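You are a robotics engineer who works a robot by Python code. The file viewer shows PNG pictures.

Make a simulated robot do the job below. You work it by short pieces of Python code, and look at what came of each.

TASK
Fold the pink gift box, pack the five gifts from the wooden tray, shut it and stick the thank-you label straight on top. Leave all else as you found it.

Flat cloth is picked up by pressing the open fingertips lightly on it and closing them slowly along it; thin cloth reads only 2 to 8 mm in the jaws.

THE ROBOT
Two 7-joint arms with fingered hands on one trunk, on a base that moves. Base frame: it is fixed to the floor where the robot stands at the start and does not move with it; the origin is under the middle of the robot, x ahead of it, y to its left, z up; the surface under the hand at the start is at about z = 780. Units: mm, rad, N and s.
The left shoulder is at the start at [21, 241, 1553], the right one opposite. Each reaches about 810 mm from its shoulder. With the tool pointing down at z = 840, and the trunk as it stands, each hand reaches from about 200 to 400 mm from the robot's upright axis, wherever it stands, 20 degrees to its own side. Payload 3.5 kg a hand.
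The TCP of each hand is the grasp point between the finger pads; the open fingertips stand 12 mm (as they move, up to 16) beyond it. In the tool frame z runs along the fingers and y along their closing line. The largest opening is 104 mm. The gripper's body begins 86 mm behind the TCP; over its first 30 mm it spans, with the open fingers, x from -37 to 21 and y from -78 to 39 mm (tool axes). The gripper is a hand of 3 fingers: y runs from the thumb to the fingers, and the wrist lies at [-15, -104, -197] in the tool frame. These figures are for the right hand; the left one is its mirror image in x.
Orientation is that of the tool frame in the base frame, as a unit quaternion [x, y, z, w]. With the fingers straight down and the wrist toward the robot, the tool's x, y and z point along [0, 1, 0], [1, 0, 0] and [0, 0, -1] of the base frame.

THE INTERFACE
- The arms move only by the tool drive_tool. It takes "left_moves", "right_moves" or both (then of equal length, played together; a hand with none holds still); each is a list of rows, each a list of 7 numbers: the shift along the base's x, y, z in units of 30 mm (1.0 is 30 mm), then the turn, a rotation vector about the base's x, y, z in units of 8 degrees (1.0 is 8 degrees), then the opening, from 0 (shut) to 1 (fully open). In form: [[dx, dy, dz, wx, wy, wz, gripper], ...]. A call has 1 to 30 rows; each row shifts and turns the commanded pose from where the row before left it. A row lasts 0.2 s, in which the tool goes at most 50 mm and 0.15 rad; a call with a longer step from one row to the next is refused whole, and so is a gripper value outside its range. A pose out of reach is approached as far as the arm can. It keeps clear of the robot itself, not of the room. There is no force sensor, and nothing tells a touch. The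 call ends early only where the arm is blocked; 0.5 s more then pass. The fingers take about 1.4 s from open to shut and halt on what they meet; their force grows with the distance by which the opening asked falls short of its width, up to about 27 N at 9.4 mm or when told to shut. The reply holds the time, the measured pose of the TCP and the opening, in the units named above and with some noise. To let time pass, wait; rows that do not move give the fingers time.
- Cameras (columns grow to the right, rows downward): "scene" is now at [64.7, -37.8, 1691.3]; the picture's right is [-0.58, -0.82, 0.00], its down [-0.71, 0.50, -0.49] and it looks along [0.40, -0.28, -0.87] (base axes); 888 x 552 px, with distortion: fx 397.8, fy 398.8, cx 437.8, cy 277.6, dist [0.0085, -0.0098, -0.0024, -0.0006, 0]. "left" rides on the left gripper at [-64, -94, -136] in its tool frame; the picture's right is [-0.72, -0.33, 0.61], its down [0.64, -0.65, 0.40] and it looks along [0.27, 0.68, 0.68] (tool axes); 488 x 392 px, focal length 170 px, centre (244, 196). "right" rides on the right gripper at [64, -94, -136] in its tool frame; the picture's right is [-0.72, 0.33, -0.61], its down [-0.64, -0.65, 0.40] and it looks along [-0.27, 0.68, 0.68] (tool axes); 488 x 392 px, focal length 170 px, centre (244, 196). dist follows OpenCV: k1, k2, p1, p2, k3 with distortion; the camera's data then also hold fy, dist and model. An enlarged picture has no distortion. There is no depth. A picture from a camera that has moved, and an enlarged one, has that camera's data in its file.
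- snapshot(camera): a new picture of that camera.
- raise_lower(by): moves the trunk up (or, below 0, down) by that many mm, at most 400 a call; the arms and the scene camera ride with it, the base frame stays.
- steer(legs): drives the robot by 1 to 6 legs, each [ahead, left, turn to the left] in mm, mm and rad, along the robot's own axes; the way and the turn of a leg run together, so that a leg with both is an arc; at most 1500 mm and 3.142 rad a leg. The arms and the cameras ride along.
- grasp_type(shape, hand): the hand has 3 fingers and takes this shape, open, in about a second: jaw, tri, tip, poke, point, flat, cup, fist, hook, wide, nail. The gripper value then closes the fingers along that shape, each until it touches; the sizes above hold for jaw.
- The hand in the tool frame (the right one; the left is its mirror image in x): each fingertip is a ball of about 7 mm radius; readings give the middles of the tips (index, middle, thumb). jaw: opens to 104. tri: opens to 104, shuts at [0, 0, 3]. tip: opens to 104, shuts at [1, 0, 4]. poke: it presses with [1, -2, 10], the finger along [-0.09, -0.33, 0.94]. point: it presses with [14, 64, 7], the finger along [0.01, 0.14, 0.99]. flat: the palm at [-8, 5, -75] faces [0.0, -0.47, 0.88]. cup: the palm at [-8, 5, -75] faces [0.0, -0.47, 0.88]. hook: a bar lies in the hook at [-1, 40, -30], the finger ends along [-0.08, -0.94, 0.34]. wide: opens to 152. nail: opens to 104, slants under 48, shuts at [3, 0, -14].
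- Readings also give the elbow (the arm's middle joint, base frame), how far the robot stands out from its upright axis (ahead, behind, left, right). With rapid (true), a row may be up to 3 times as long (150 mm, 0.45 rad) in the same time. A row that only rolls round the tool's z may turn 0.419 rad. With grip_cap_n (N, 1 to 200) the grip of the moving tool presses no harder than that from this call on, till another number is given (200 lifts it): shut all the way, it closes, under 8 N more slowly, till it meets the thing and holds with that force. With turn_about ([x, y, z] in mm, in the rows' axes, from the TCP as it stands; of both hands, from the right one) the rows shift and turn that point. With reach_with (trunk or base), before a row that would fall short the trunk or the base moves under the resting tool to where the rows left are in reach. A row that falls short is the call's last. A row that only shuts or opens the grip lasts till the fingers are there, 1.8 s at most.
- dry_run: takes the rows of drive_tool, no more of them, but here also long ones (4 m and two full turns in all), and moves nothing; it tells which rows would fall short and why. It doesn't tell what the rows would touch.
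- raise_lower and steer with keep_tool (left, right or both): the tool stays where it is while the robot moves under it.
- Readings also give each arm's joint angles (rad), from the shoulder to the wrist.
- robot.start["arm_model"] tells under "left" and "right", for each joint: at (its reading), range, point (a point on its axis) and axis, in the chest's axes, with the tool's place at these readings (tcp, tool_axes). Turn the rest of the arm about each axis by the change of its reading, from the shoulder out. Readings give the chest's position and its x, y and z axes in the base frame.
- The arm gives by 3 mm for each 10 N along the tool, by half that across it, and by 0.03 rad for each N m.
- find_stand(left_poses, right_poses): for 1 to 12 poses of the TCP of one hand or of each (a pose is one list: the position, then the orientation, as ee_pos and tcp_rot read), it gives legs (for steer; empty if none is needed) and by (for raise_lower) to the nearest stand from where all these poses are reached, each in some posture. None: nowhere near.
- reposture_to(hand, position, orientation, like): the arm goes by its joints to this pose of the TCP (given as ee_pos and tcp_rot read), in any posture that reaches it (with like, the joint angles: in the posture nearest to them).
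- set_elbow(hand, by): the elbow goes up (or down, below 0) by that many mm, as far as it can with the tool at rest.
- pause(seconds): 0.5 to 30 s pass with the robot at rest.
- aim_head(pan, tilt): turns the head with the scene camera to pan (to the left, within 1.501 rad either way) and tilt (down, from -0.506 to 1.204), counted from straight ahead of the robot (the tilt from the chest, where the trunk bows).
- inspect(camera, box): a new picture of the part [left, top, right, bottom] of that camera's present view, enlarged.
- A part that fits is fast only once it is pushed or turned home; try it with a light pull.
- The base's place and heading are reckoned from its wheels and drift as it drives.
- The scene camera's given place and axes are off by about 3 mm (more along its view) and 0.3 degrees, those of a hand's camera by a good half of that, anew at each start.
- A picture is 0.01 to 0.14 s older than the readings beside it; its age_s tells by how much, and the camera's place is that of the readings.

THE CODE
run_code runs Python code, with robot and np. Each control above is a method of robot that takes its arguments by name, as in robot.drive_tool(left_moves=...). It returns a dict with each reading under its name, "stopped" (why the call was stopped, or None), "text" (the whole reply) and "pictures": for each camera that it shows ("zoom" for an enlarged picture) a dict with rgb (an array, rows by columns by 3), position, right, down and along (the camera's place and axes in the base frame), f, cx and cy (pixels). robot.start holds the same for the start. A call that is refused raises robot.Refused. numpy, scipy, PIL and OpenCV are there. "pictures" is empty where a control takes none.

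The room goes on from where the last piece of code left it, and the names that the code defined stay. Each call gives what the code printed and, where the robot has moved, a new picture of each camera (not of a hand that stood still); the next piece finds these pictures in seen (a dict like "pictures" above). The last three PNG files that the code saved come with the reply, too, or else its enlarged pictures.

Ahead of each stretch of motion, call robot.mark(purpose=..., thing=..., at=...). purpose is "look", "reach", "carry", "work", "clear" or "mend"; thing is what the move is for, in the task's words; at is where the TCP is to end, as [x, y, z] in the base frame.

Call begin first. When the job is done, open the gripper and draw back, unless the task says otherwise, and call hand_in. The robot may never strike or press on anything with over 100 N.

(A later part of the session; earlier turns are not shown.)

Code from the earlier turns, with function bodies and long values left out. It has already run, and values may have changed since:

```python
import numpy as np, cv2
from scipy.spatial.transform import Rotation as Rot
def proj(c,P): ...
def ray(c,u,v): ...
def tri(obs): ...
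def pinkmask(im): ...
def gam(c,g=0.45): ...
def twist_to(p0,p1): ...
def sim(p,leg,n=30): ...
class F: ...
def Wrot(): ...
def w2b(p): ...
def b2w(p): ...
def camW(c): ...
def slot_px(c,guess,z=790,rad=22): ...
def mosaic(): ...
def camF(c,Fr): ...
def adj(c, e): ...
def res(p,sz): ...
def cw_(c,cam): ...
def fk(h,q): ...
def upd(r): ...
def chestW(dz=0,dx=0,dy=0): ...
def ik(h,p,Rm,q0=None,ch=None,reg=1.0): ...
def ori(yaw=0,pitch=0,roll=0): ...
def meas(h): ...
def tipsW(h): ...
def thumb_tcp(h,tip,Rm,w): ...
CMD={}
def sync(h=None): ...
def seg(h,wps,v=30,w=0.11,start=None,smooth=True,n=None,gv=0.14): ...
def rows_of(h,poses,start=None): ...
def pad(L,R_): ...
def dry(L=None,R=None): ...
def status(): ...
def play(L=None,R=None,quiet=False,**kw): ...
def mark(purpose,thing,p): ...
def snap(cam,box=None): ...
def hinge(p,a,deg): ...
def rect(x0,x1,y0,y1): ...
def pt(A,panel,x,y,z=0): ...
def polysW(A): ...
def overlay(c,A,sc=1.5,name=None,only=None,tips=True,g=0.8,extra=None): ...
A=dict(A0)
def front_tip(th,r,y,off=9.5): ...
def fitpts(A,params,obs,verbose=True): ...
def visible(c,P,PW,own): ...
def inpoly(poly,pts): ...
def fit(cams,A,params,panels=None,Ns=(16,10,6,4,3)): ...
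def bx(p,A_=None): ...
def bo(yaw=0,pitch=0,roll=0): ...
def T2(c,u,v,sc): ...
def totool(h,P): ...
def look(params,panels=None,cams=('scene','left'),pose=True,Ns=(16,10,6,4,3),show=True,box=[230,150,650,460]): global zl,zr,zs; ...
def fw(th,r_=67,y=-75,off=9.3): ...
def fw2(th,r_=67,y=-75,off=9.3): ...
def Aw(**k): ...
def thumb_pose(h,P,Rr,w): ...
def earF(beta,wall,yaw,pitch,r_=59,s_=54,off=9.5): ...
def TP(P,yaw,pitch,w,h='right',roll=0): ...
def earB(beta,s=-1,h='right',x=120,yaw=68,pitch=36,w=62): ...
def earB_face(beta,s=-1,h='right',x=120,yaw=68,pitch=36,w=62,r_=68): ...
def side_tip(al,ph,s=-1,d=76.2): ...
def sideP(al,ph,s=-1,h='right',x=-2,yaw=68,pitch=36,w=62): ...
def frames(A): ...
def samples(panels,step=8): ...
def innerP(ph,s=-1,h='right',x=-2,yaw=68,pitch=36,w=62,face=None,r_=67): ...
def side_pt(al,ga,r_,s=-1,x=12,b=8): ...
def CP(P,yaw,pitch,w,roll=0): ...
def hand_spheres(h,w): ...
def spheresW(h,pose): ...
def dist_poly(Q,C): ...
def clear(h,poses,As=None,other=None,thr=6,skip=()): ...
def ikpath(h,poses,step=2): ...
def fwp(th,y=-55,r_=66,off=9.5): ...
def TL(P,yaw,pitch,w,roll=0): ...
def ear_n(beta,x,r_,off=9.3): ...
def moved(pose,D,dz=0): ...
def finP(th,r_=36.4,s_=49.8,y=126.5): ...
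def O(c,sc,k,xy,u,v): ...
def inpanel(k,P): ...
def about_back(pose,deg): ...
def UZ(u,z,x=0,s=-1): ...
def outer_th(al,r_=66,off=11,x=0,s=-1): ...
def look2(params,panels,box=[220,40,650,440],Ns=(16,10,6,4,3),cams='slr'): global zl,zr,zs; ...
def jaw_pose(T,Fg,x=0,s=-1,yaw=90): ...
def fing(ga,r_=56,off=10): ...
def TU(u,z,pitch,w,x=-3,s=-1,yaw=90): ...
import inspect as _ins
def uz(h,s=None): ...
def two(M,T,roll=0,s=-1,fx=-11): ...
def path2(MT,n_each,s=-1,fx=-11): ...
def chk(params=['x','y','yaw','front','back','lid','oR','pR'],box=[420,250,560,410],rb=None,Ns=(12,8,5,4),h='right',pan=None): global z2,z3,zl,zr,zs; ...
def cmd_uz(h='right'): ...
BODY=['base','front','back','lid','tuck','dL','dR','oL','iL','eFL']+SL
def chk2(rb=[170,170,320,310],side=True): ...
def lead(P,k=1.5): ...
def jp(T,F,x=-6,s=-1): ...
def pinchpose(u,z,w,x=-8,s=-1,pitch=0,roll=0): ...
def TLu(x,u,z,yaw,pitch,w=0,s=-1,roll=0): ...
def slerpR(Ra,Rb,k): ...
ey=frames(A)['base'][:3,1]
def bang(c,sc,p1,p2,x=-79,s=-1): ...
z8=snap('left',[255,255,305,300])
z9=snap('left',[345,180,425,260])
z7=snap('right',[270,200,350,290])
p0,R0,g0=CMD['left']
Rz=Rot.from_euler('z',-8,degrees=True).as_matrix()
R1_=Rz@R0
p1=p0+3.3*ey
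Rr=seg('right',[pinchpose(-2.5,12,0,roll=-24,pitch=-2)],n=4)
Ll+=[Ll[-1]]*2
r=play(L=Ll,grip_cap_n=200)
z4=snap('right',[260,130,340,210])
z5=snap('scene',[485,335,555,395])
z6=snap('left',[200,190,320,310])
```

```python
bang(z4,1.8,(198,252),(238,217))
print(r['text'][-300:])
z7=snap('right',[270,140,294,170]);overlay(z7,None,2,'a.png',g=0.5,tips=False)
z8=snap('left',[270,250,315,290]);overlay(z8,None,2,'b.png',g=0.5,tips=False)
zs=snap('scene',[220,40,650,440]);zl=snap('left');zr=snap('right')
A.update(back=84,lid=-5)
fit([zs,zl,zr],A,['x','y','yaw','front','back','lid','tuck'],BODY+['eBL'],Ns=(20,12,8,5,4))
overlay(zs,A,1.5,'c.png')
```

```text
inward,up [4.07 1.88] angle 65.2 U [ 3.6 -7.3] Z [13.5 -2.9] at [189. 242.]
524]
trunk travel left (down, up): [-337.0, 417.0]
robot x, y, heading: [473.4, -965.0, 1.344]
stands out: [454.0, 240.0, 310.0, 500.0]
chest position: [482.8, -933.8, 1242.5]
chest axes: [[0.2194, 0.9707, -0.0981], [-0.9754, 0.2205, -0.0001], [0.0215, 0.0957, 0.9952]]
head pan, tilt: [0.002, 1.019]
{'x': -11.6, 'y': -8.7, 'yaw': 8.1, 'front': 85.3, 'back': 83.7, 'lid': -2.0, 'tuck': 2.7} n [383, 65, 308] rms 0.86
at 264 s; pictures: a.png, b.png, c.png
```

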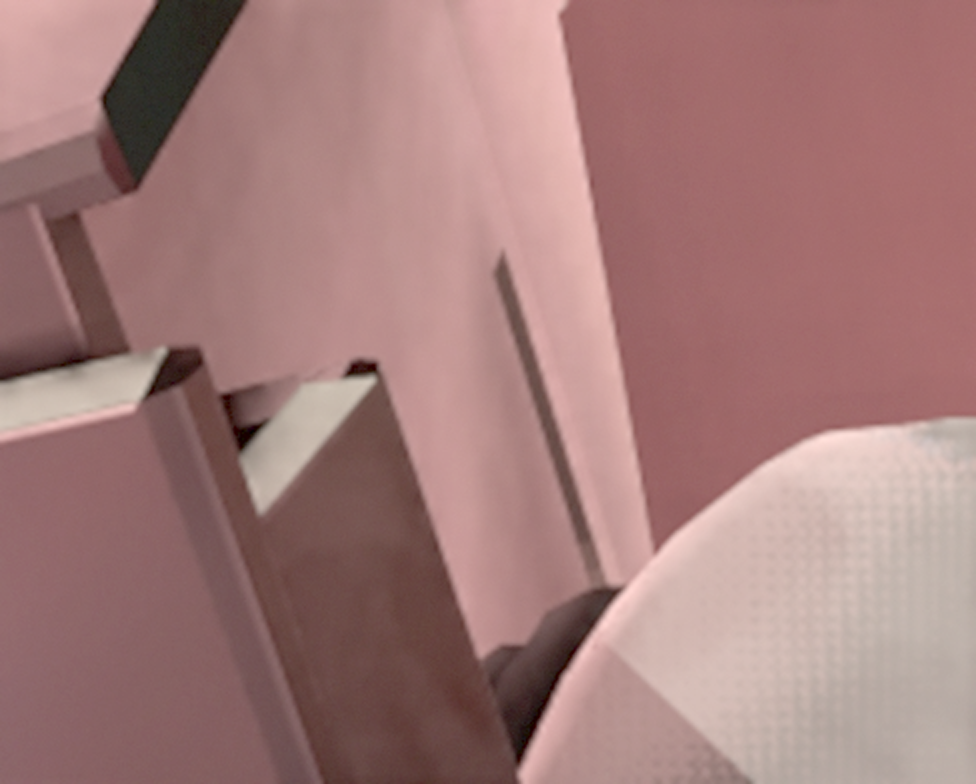

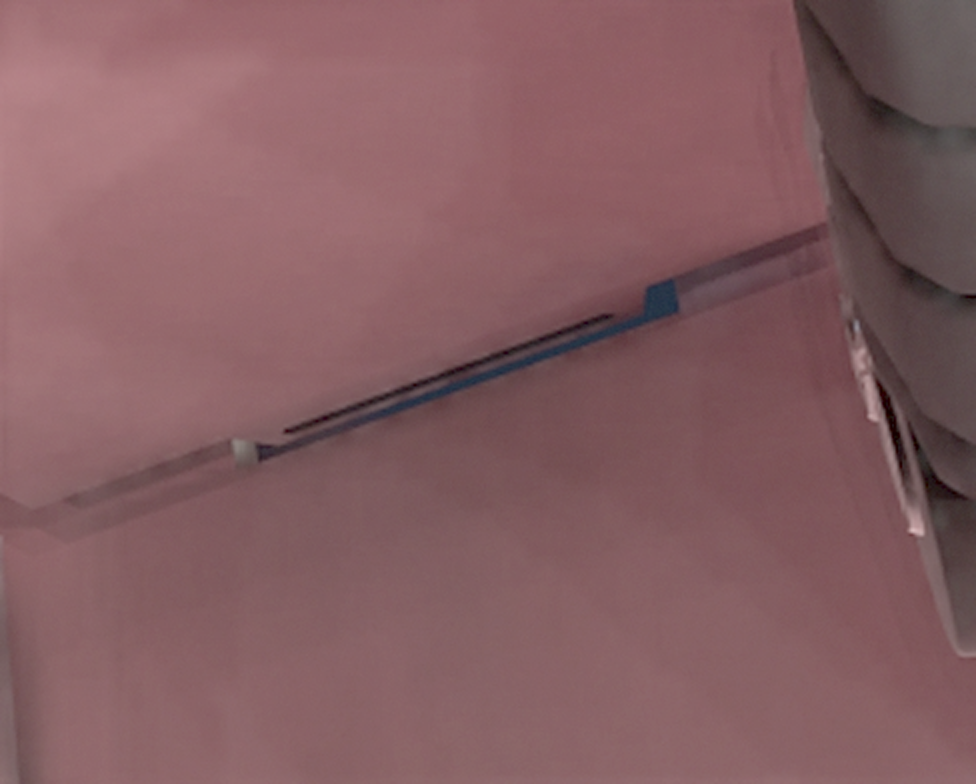

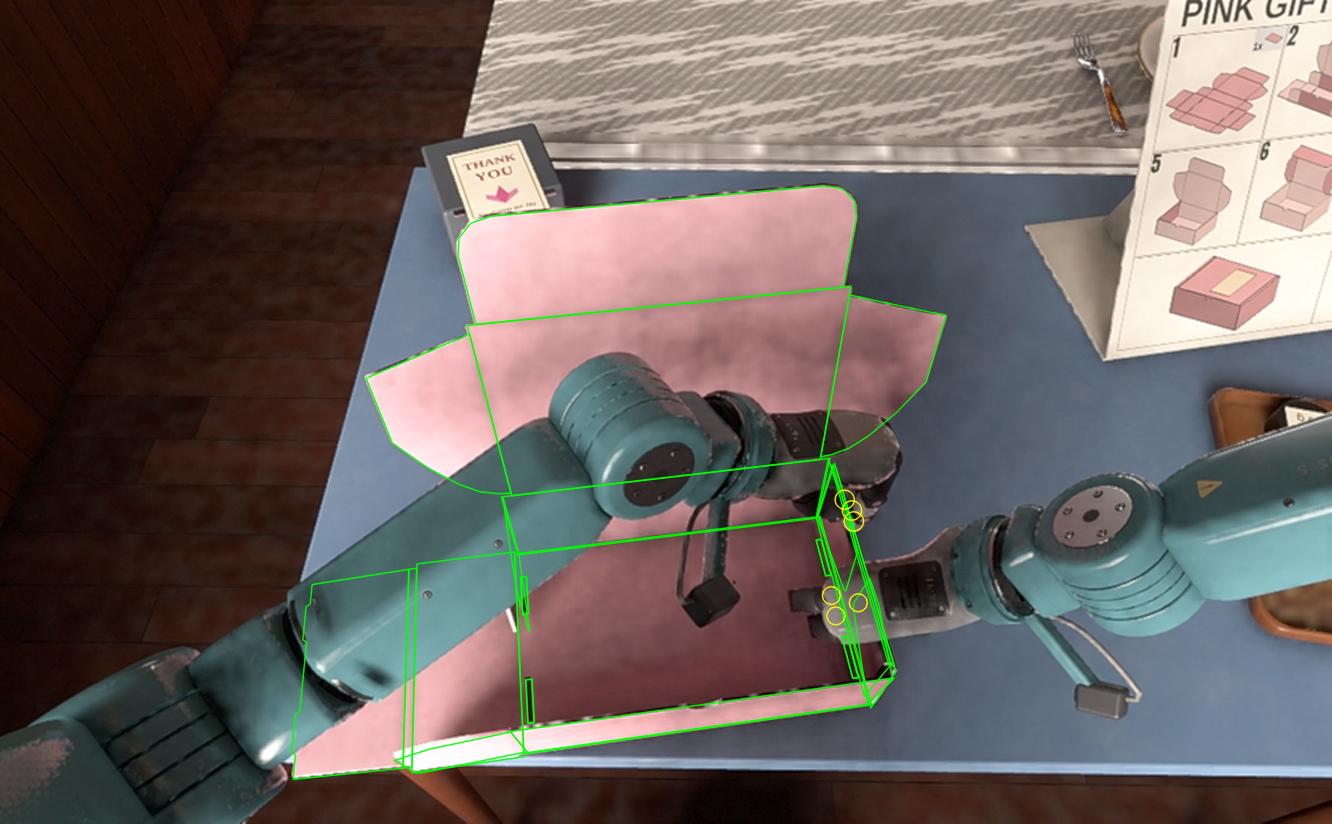

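```python
Rr=seg('right',[pinchpose(-4.5,12,0,roll=-24,pitch=-5),pinchpose(-4.5,12,0,roll=-24,pitch=-8)],n=6);Rr+=[Rr[-1]]*8
mark('work','top of the right side wall of the pink gift box',Rr[-1][0])
r=play(R=Rr,grip_cap_n=10);uz('left',-1);uz('right')
z7=snap('right',[262,135,302,175]);overlay(z7,None,2,'a.png',g=0.5,tips=False)
z8=snap('left',[270,250,315,290]);overlay(z8,None,2,'b.png',g=0.5,tips=False)
z5=snap('scene',[485,335,555,395]);overlay(z5,None,1.4,'c.png',g=0.5,tips=False)
```

```text
["right joints allow a turn about the tool's z of: [2.967, -0.175]"]
left at [  38.9 -124.8   88.8] err [ 2.5 -3.9 13.5] rot [-0.9 -1.2 -0.3] w 0.1 q [ 0.59  0.09 -0.94  1.63  0.65 -0.93 -0.24]
right at [  -1.4 -133.7   15.6] err [ 0.8 -1.6  3.6] rot [ 0.1 -0.8 -0.4] w 12.4 q [ 1.65  0.6  -2.53  2.   -0.09 -0.35  0.77]
left tips tool [[-6.2, -1.3, 2.6], [11.3, 3.0, 2.0], [2.4, 4.4, 0.0]]  box x,u,z [[27.5, -4.9, 85.9], [45.4, -5.3, 87.9], [36.9, -2.4, 90.1]]
right tips tool [[4.5, 9.7, 1.9], [-11.4, 10.7, 2.0], [-1.6, -9.8, 1.4]]  box x,u,z [[-10.7, -11.9, 10.7], [3.8, -13.7, 17.0], [-5.5, 7.0, 16.4]]
at 267 s; pictures: scene, right, a.png, b.png, c.png
```

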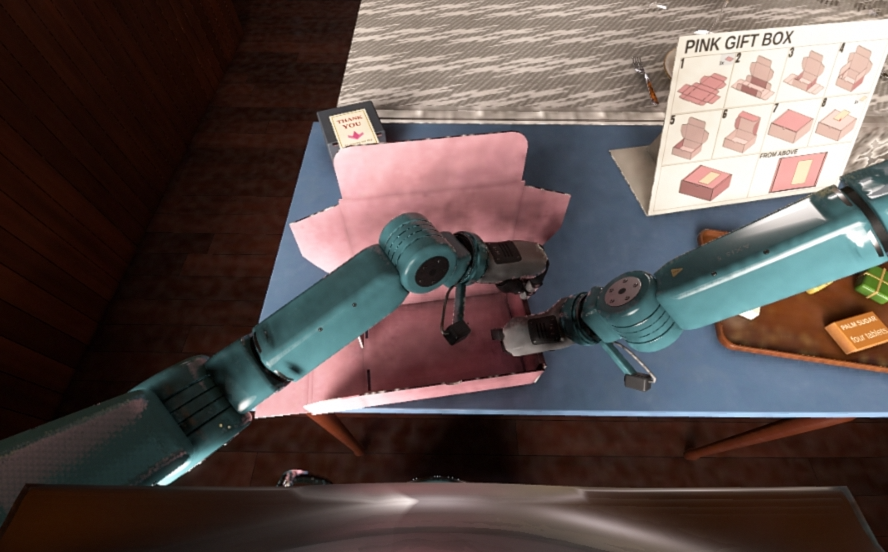

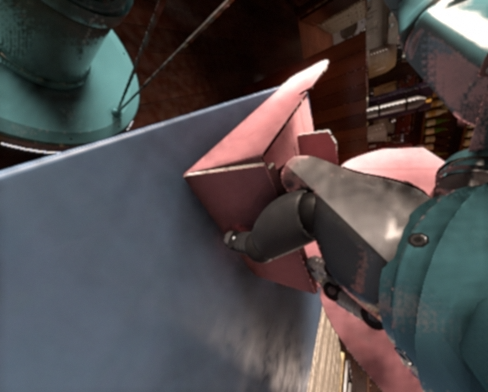

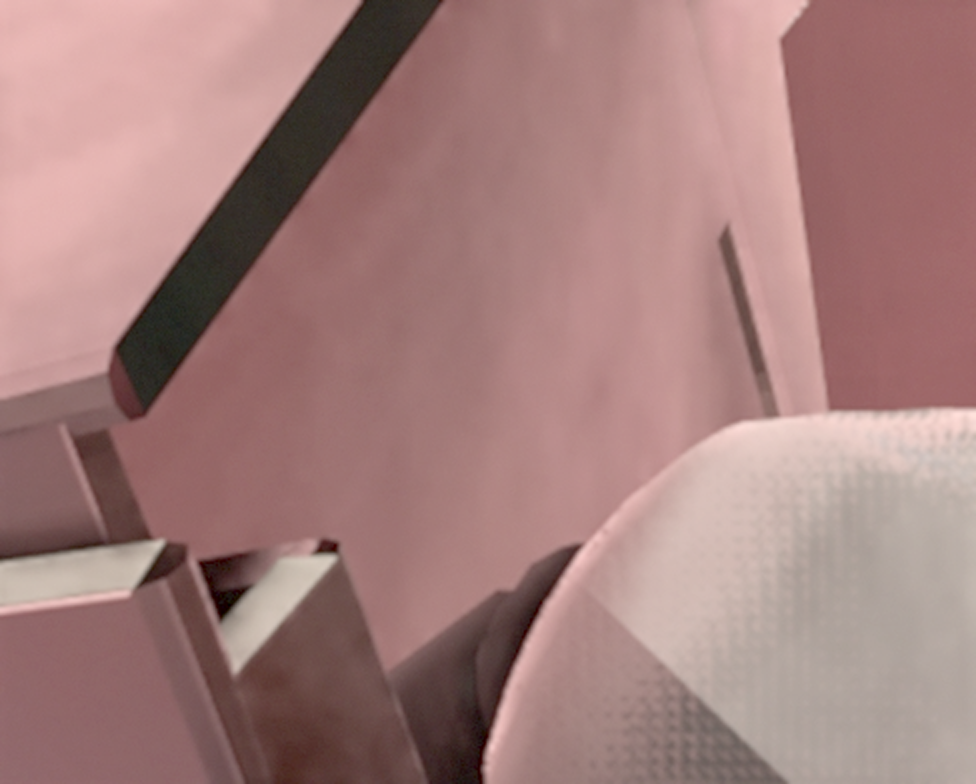

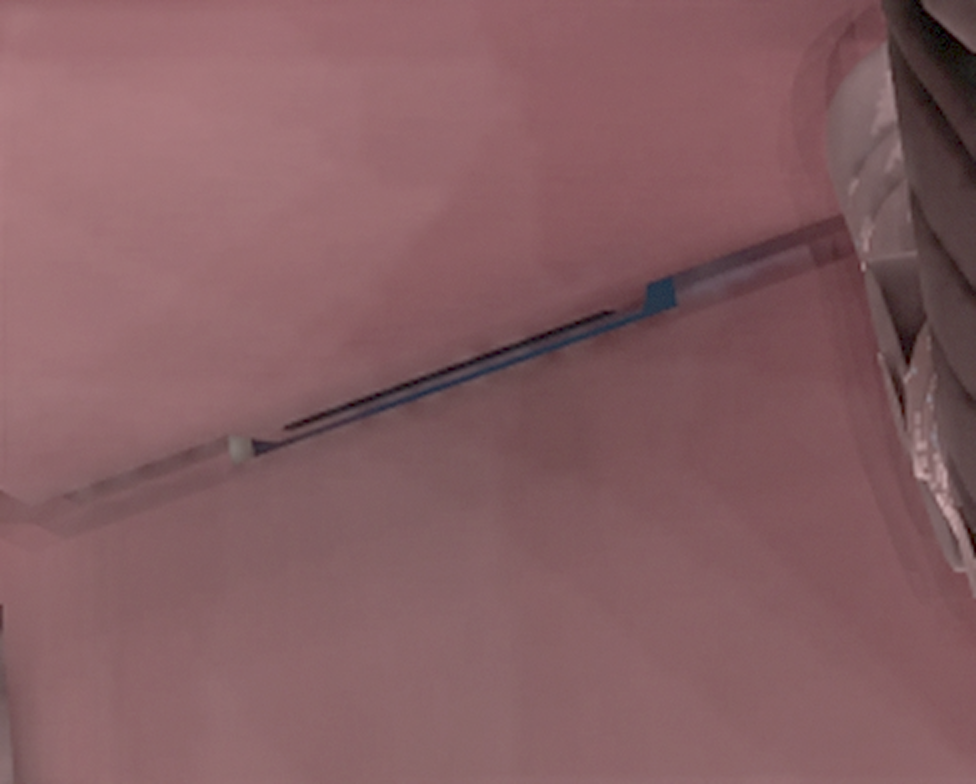

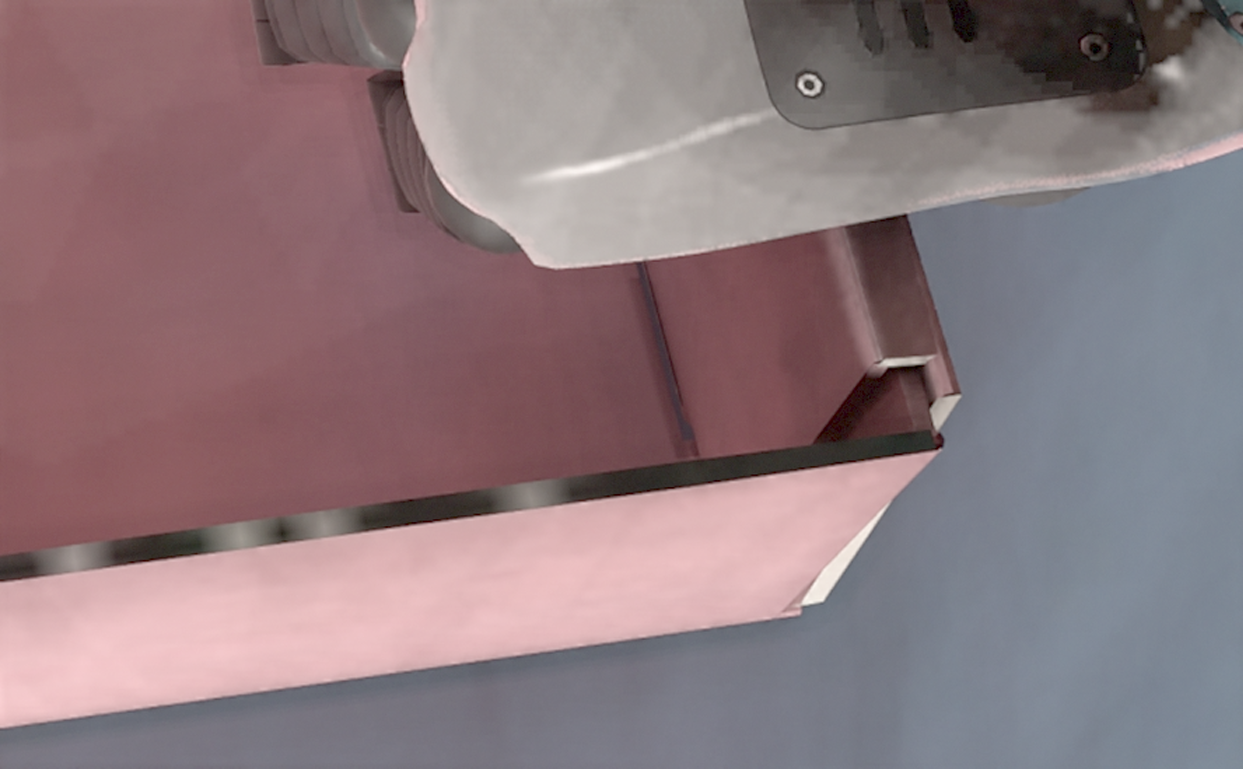

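```python
def onbox(c,sc,u,v,z=0):
    Bi=np.linalg.inv(frames(A)['base']);d=ray(c,(u+.5)/sc-.5,(v+.5)/sc-.5) if len(_ins.signature(ray).parameters)==3 else ray(c,np.array([(u+.5)/sc-.5,(v+.5)/sc-.5]))
    o=(Bi@np.r_[c['position'],1])[:3];d=Bi[:3,:3]@d;P=o+d*(z-o[2])/d[2];return P,d/-d[2]
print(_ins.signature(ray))
for nm,(u,v) in dict(rim1=(231,462),rim2=(676,305),line1=(285,428),line2=(615,313),tip2=(645,311),sh2=(649,286)).items():
    P,d=onbox(z8,2,u,v);print(nm,P.round(2),d.round(3))
z9=snap('left',[335,225,385,265]);overlay(z9,None,2,'a.png',g=0.45,tips=False)
z10=snap('scene',[505,348,535,378]);overlay(z10,None,1.5,'b.png',g=0.45,tips=False)
z11=snap('scene',[360,365,380,395]);overlay(z11,None,1.5,'c.png',g=0.6,tips=False)
```

```text
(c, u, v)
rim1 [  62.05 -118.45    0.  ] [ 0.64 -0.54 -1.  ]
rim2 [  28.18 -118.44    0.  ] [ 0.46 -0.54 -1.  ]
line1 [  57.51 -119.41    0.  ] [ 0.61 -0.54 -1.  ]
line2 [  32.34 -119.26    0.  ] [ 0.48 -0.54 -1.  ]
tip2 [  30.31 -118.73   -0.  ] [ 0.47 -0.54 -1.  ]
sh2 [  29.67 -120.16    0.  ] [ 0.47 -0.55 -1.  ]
at 267 s; pictures: a.png, b.png, c.png
```

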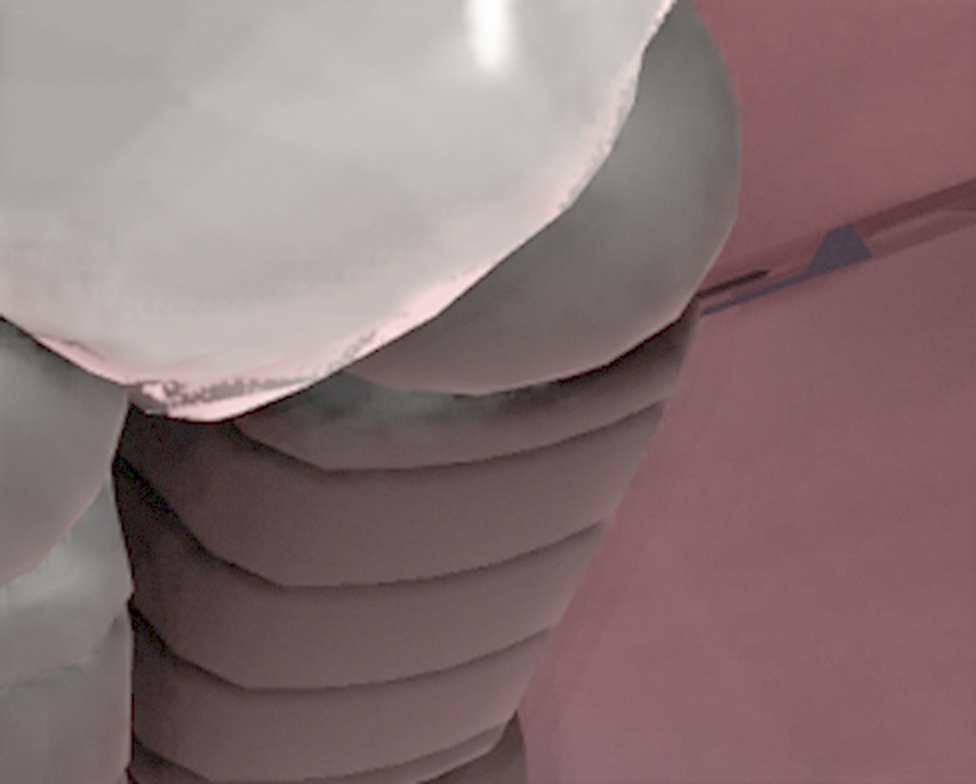

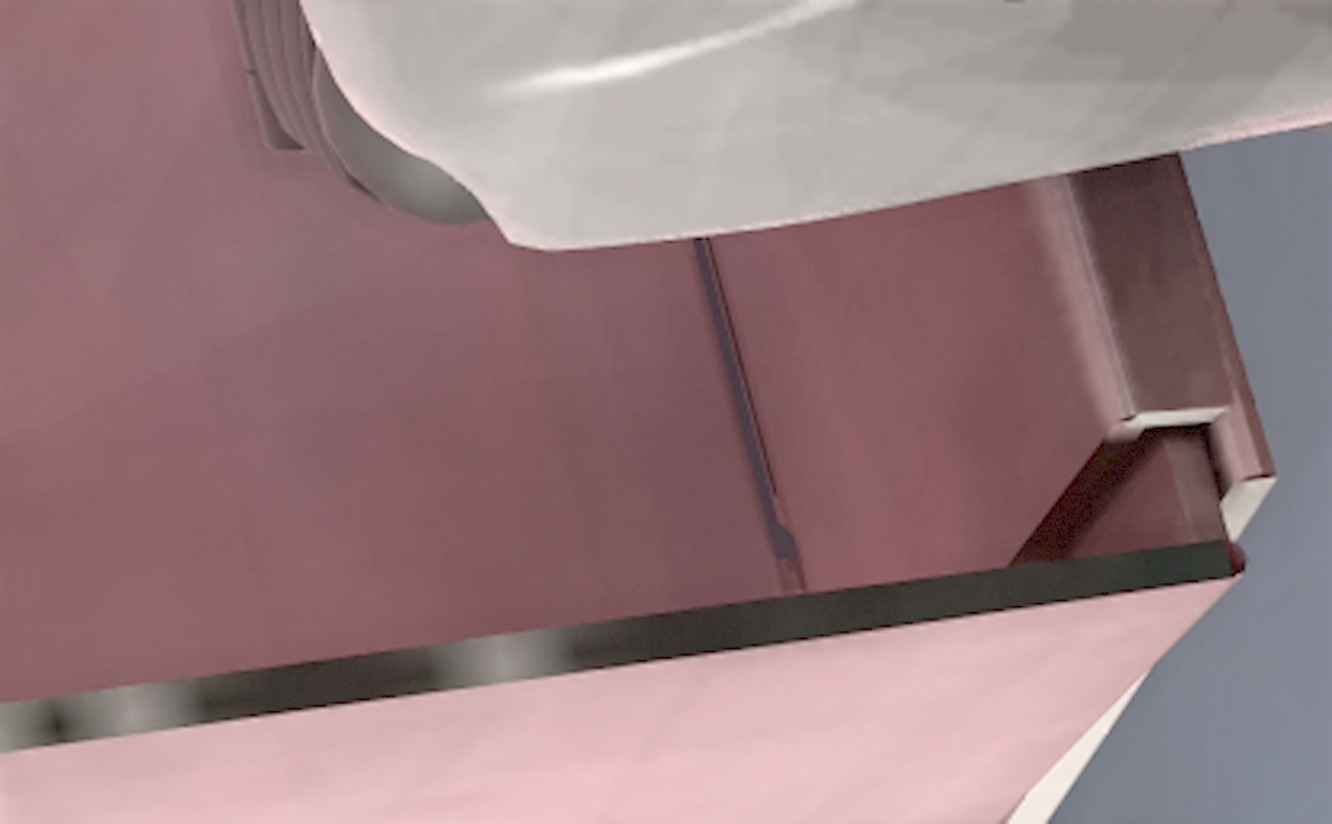

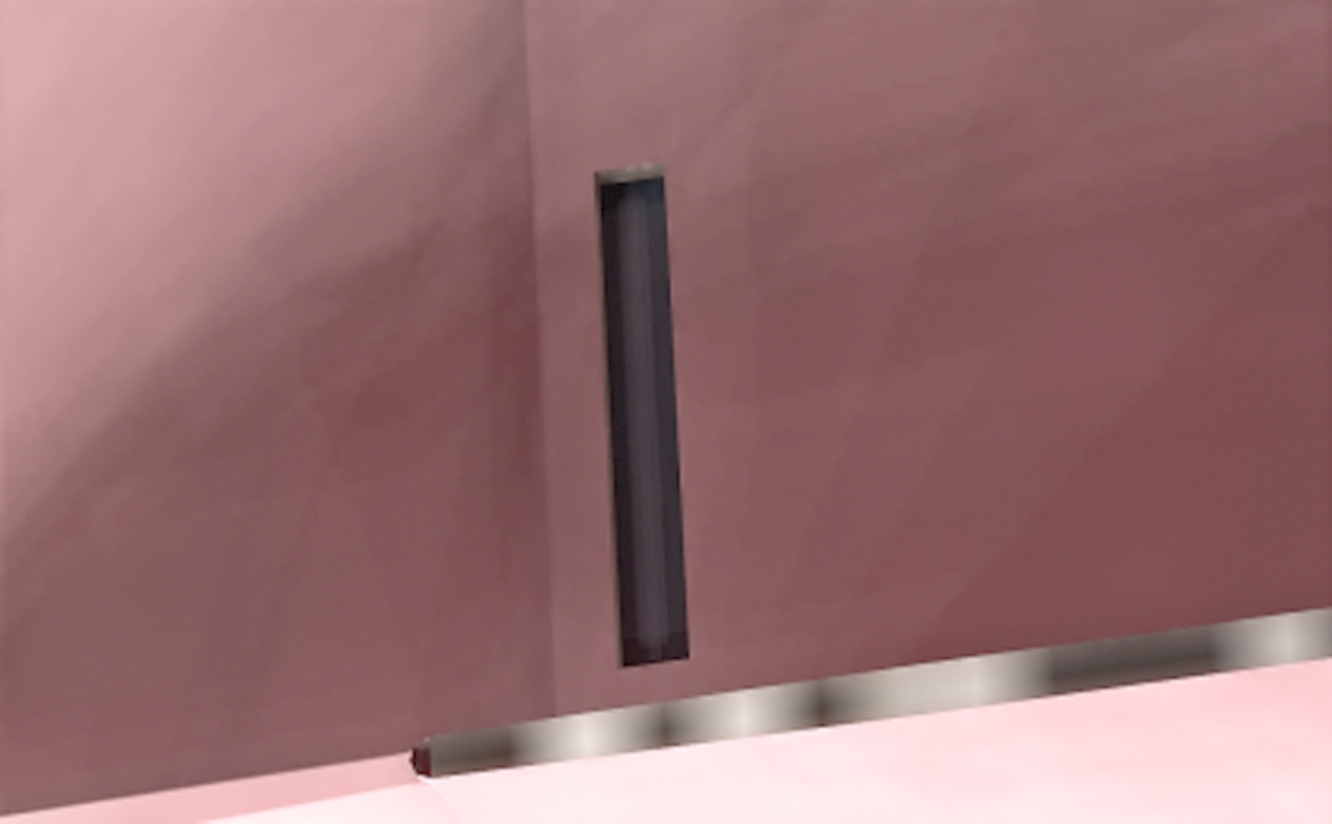

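```python
p0,R0,g0=CMD['left']
Rr=seg('right',[pinchpose(-3.5,16,17,roll=-24,pitch=-4)],n=4);Rr+=[Rr[-1]]*6
Ll=[CMD['left']]*3+seg('left',[(p0+[0,0,-2.5]+0.5*ey,None,None)],n=3);Ll+=[Ll[-1]]*4
mark('work','top of the right side wall of the pink gift box',Ll[-1][0])
r=play(L=Ll,R=Rr,grip_cap_n=200);uz('left',-1);uz('right')
z7=snap('right',[255,135,305,185]);overlay(z7,None,2,'a.png',g=0.5,tips=False)
z8=snap('left',[270,250,315,290]);overlay(z8,None,2,'b.png',g=0.5,tips=False)
z5=snap('scene',[505,348,535,378]);overlay(z5,None,1.4,'c.png',g=0.5,tips=False)
```

```text
["left joints allow a turn about the tool's z of: [1.745, -0.524]", "right joints allow a turn about the tool's z of: [2.967, -0.175]"]
left at [  37.7 -126.2   88.1] err [ 1.4 -5.8 15.3] rot [-1.1 -1.2 -0.3] w 0.1 q [ 0.59  0.09 -0.94  1.63  0.65 -0.92 -0.25]
right at [  -2.9 -134.    16.3] err [-0.9 -1.   0.3] rot [-0.2 -0.4 -0.3] w 16.6 q [ 1.59  0.69 -2.45  1.98 -0.09 -0.27  0.7 ]
left tips tool [[-5.9, -1.1, 2.7], [11.7, 2.9, 2.1], [1.9, 5.0, 0.4]]  box x,u,z [[26.5, -3.6, 85.1], [44.5, -4.2, 87.1], [35.3, -0.4, 89.2]]
right tips tool [[5.9, 12.7, 2.5], [-11.3, 11.3, 2.2], [-1.1, -12.0, 2.2]]  box x,u,z [[-13.3, -15.0, 10.7], [2.2, -14.1, 18.1], [-7.2, 9.4, 15.7]]
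at 270 s; pictures: scene, right, a.png, b.png, c.png
```

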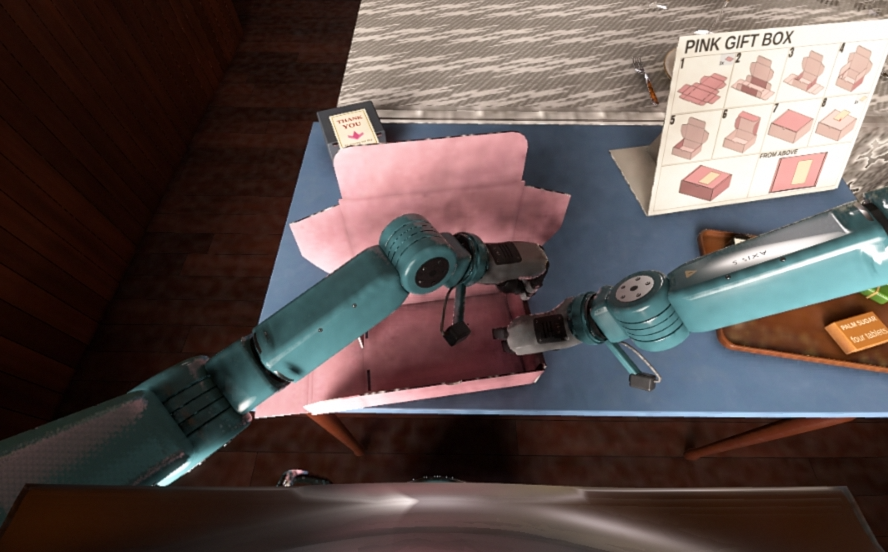

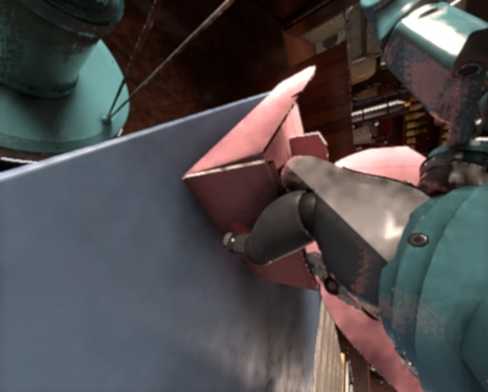

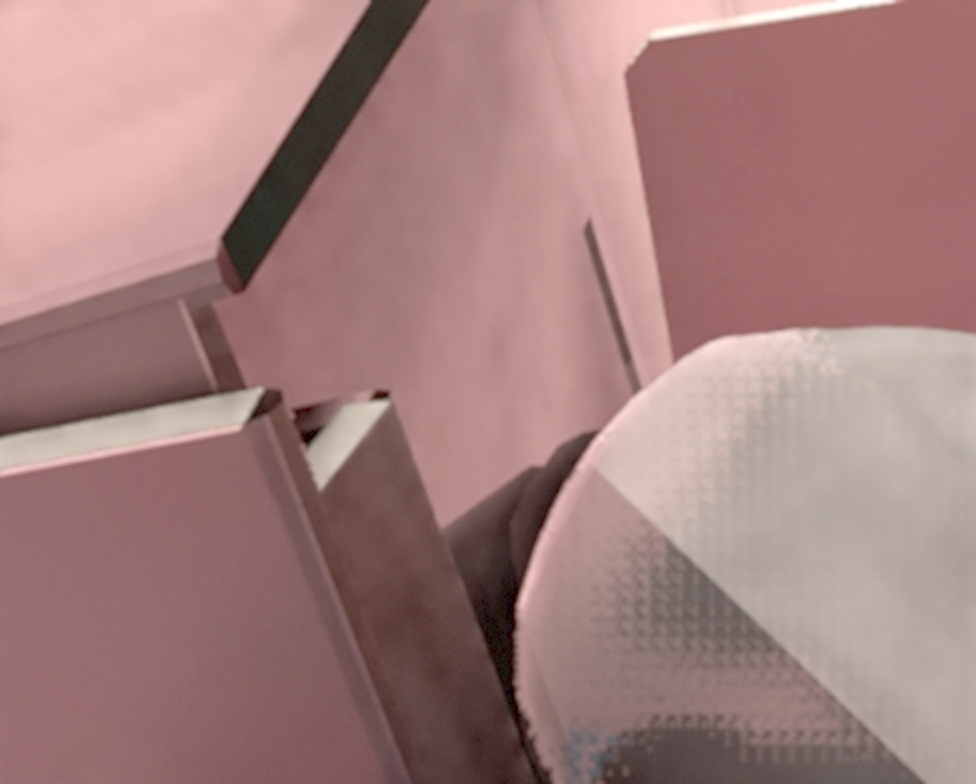

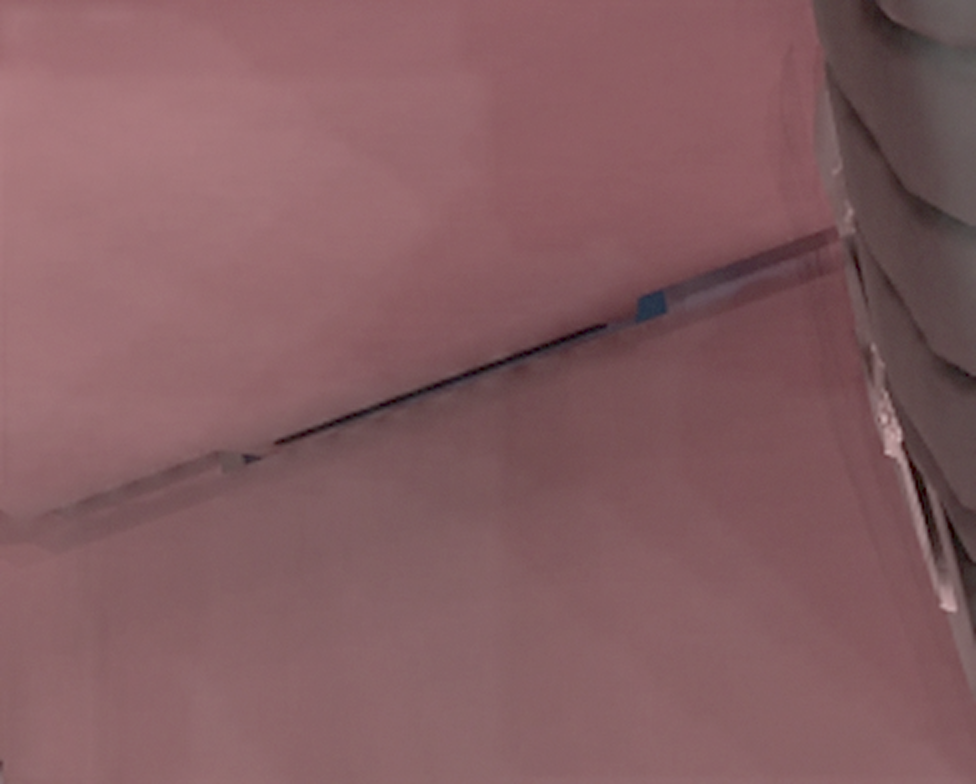

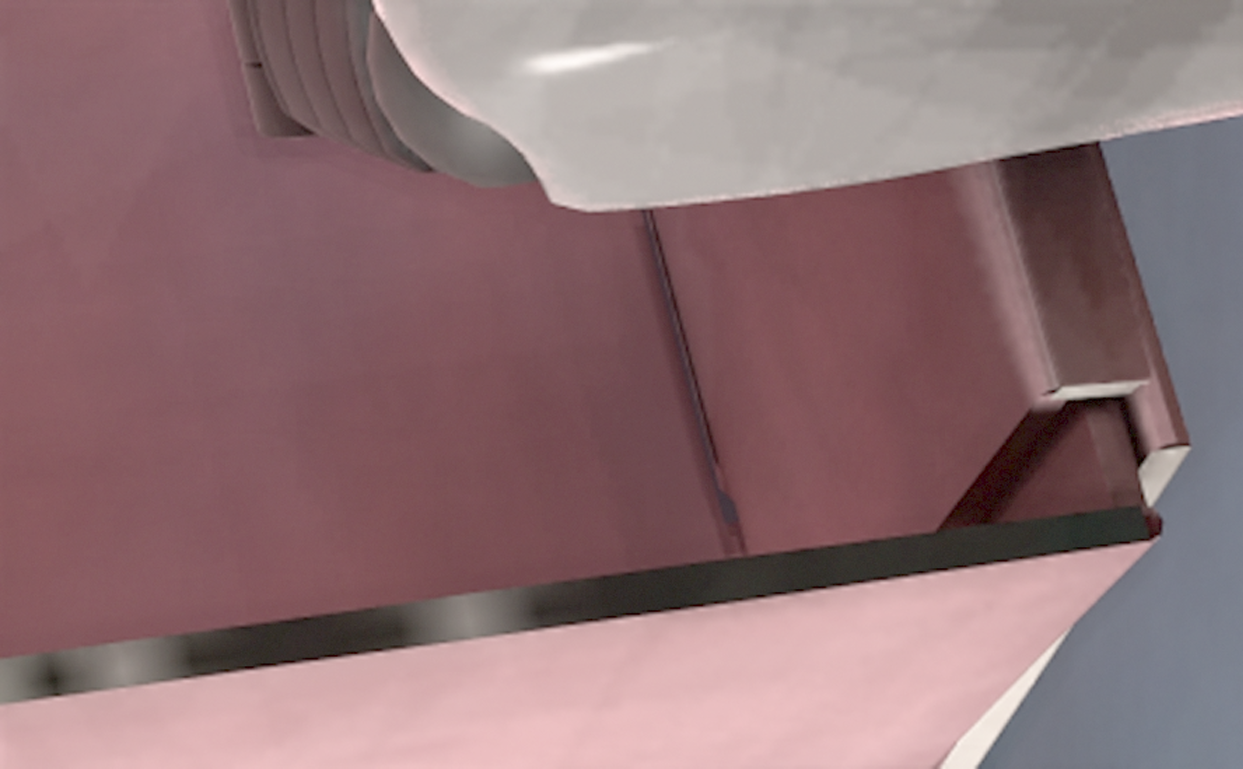

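```python
p0,R0,g0=CMD['left']
Ll=seg('left',[(p0+[0,0,27],None,None)],n=4);Ll+=[Ll[-1]]*2
mark('clear','top of the right side wall of the pink gift box',Ll[-1][0])
r=play(L=Ll);uz('left',-1);uz('right')
z7=snap('right',[255,135,305,185]);overlay(z7,None,2,'a.png',g=0.5,tips=False)
q=proj(snap('left'),bx([43,-119,0]));z8=snap('left',[q[0]-22,q[1]-20,q[0]+23,q[1]+20]);overlay(z8,None,2,'b.png',g=0.5,tips=False)
z5=snap('scene',[505,348,535,378]);overlay(z5,None,1.4,'c.png',g=0.5,tips=False)
```

```text
["left joints allow a turn about the tool's z of: [1.92, -0.524]"]
left at [  38.  -120.4   99. ] err [ 1.7 -0.  -0.8] rot [ 0.   0.2 -0.2] w 0.1 q [ 0.6   0.1  -0.93  1.67  0.65 -0.99 -0.21]
right at [  -2.2 -134.4   18.4] err [-0.2 -1.3  2.4] rot [-0.2 -0.3 -0.2] w 15.0 q [ 1.6   0.69 -2.46  1.98 -0.09 -0.27  0.7 ]
left tips tool [[-5.6, -2.1, 2.1], [9.6, 3.7, 4.7], [1.9, 3.9, 0.1]]  box x,u,z [[27.6, -10.5, 96.4], [43.8, -8.0, 95.4], [36.1, -7.2, 99.9]]
right tips tool [[5.9, 12.7, 2.5], [-11.3, 11.3, 2.2], [-1.1, -12.0, 2.2]]  box x,u,z [[-12.7, -14.6, 12.8], [2.8, -13.7, 20.2], [-6.6, 9.9, 17.7]]
at 273 s; pictures: scene, left, a.png, b.png, c.png
```

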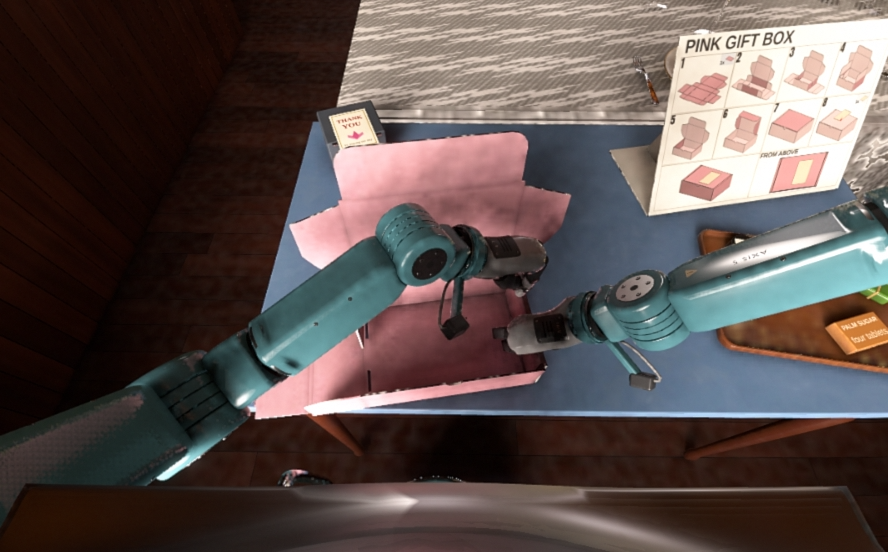

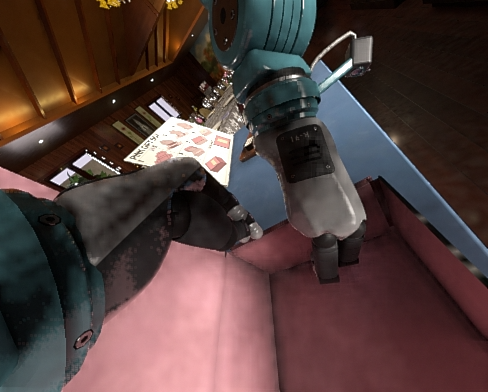

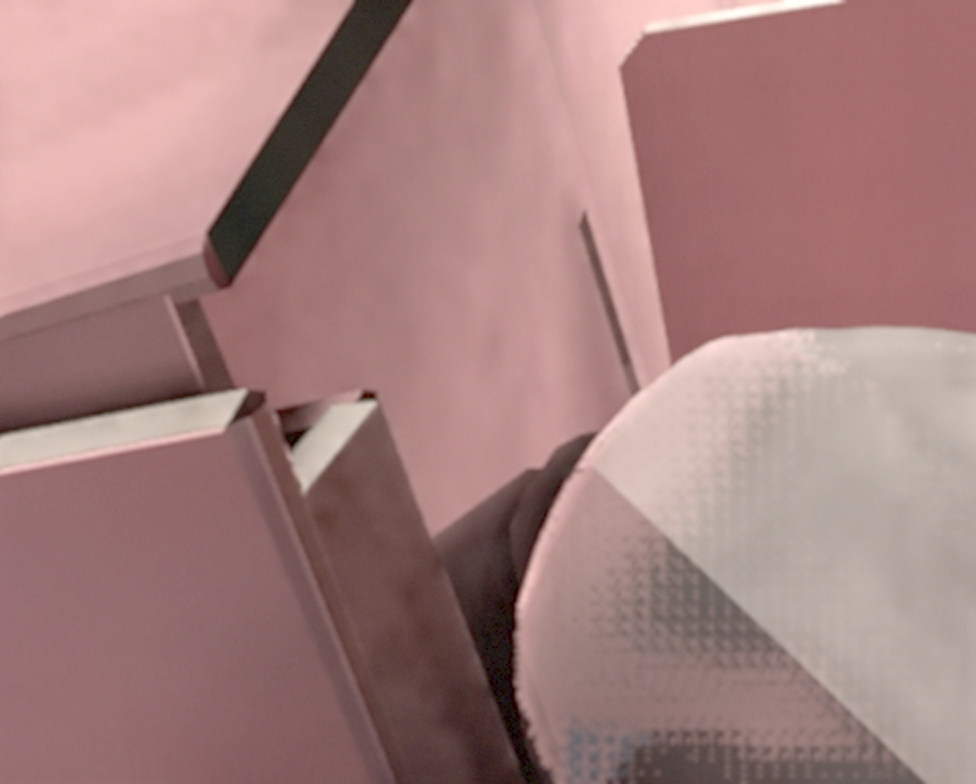

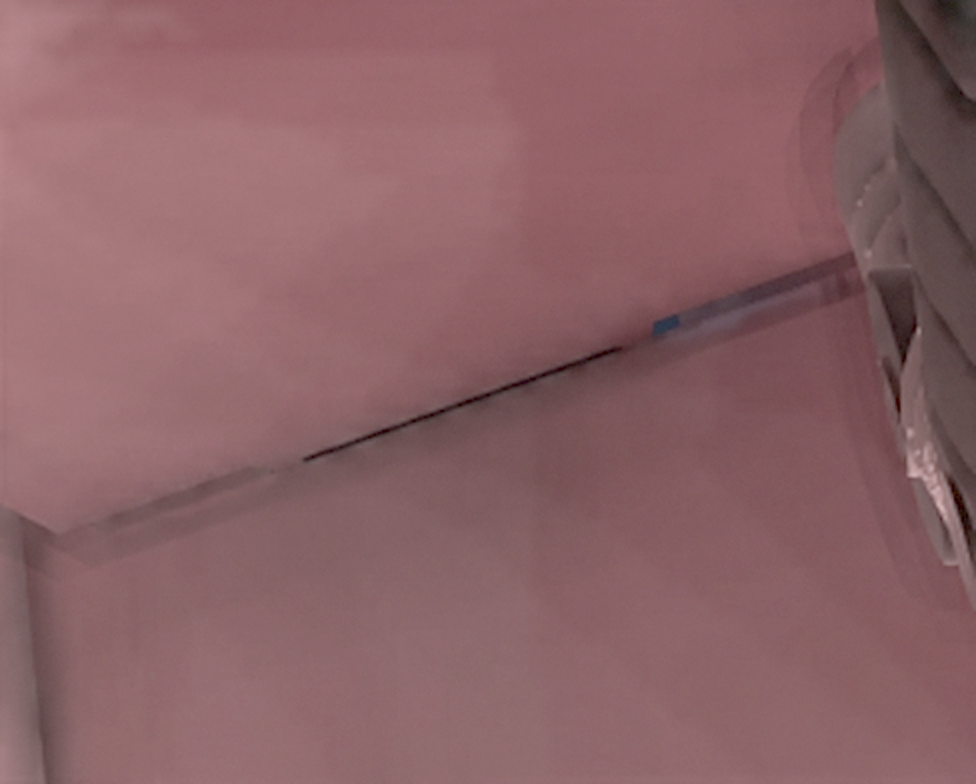

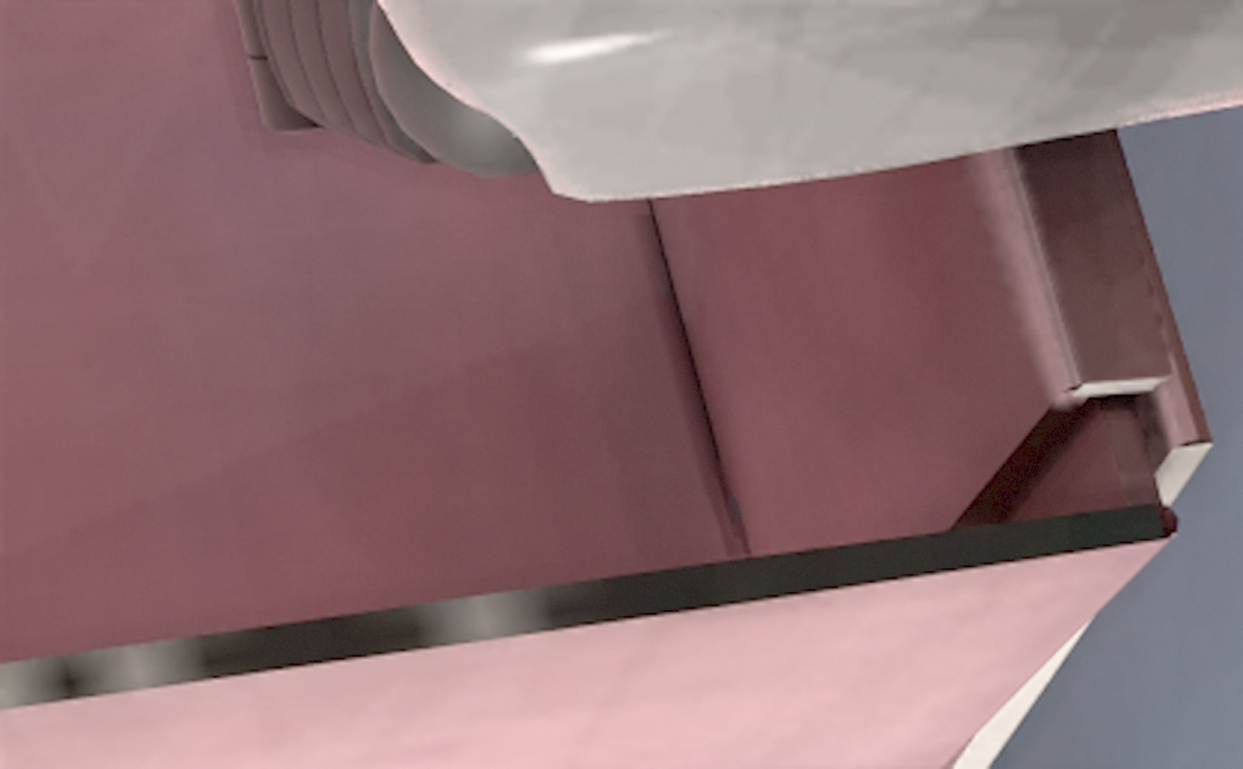

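```python
Rr=seg('right',[pinchpose(-5,22,27,roll=-24,pitch=-2)],n=3);Rr+=[Rr[-1]]*3
mark('clear','right side wall of the pink gift box',Rr[-1][0])
r=play(R=Rr);uz('right')
z7=snap('right',[245,130,305,190]);overlay(z7,None,2,'a.png',g=0.5,tips=False)
q=proj(snap('left'),bx([43,-119,0]));z8=snap('left',[q[0]-22,q[1]-20,q[0]+23,q[1]+20]);overlay(z8,None,2,'b.png',g=0.5,tips=False)
z5=snap('scene',[505,348,535,378]);overlay(z5,None,1.4,'c.png',g=0.5,tips=False)
```

```text
["right joints allow a turn about the tool's z of: [2.967, -0.175]"]
left at [  37.9 -120.4   98.6] err [ 1.6 -0.  -1.2] rot [ 0.   0.2 -0.2] w 0.1 q [ 0.6   0.1  -0.93  1.67  0.65 -0.99 -0.21]
right at [  -2.3 -132.1   22.4] err [-0.1 -0.6  0.4] rot [ 0.1 -0.4 -0.2] w 28.6 q [ 1.58  0.73 -2.42  1.98 -0.11 -0.24  0.69]
right tips tool [[6.1, 20.9, 3.6], [-10.8, 20.1, 3.1], [-0.1, -20.7, 3.4]]  box x,u,z [[-12.2, -25.2, 15.9], [3.0, -24.6, 23.4], [-6.8, 16.3, 20.1]]
at 275 s; pictures: scene, right, a.png, b.png, c.png
```

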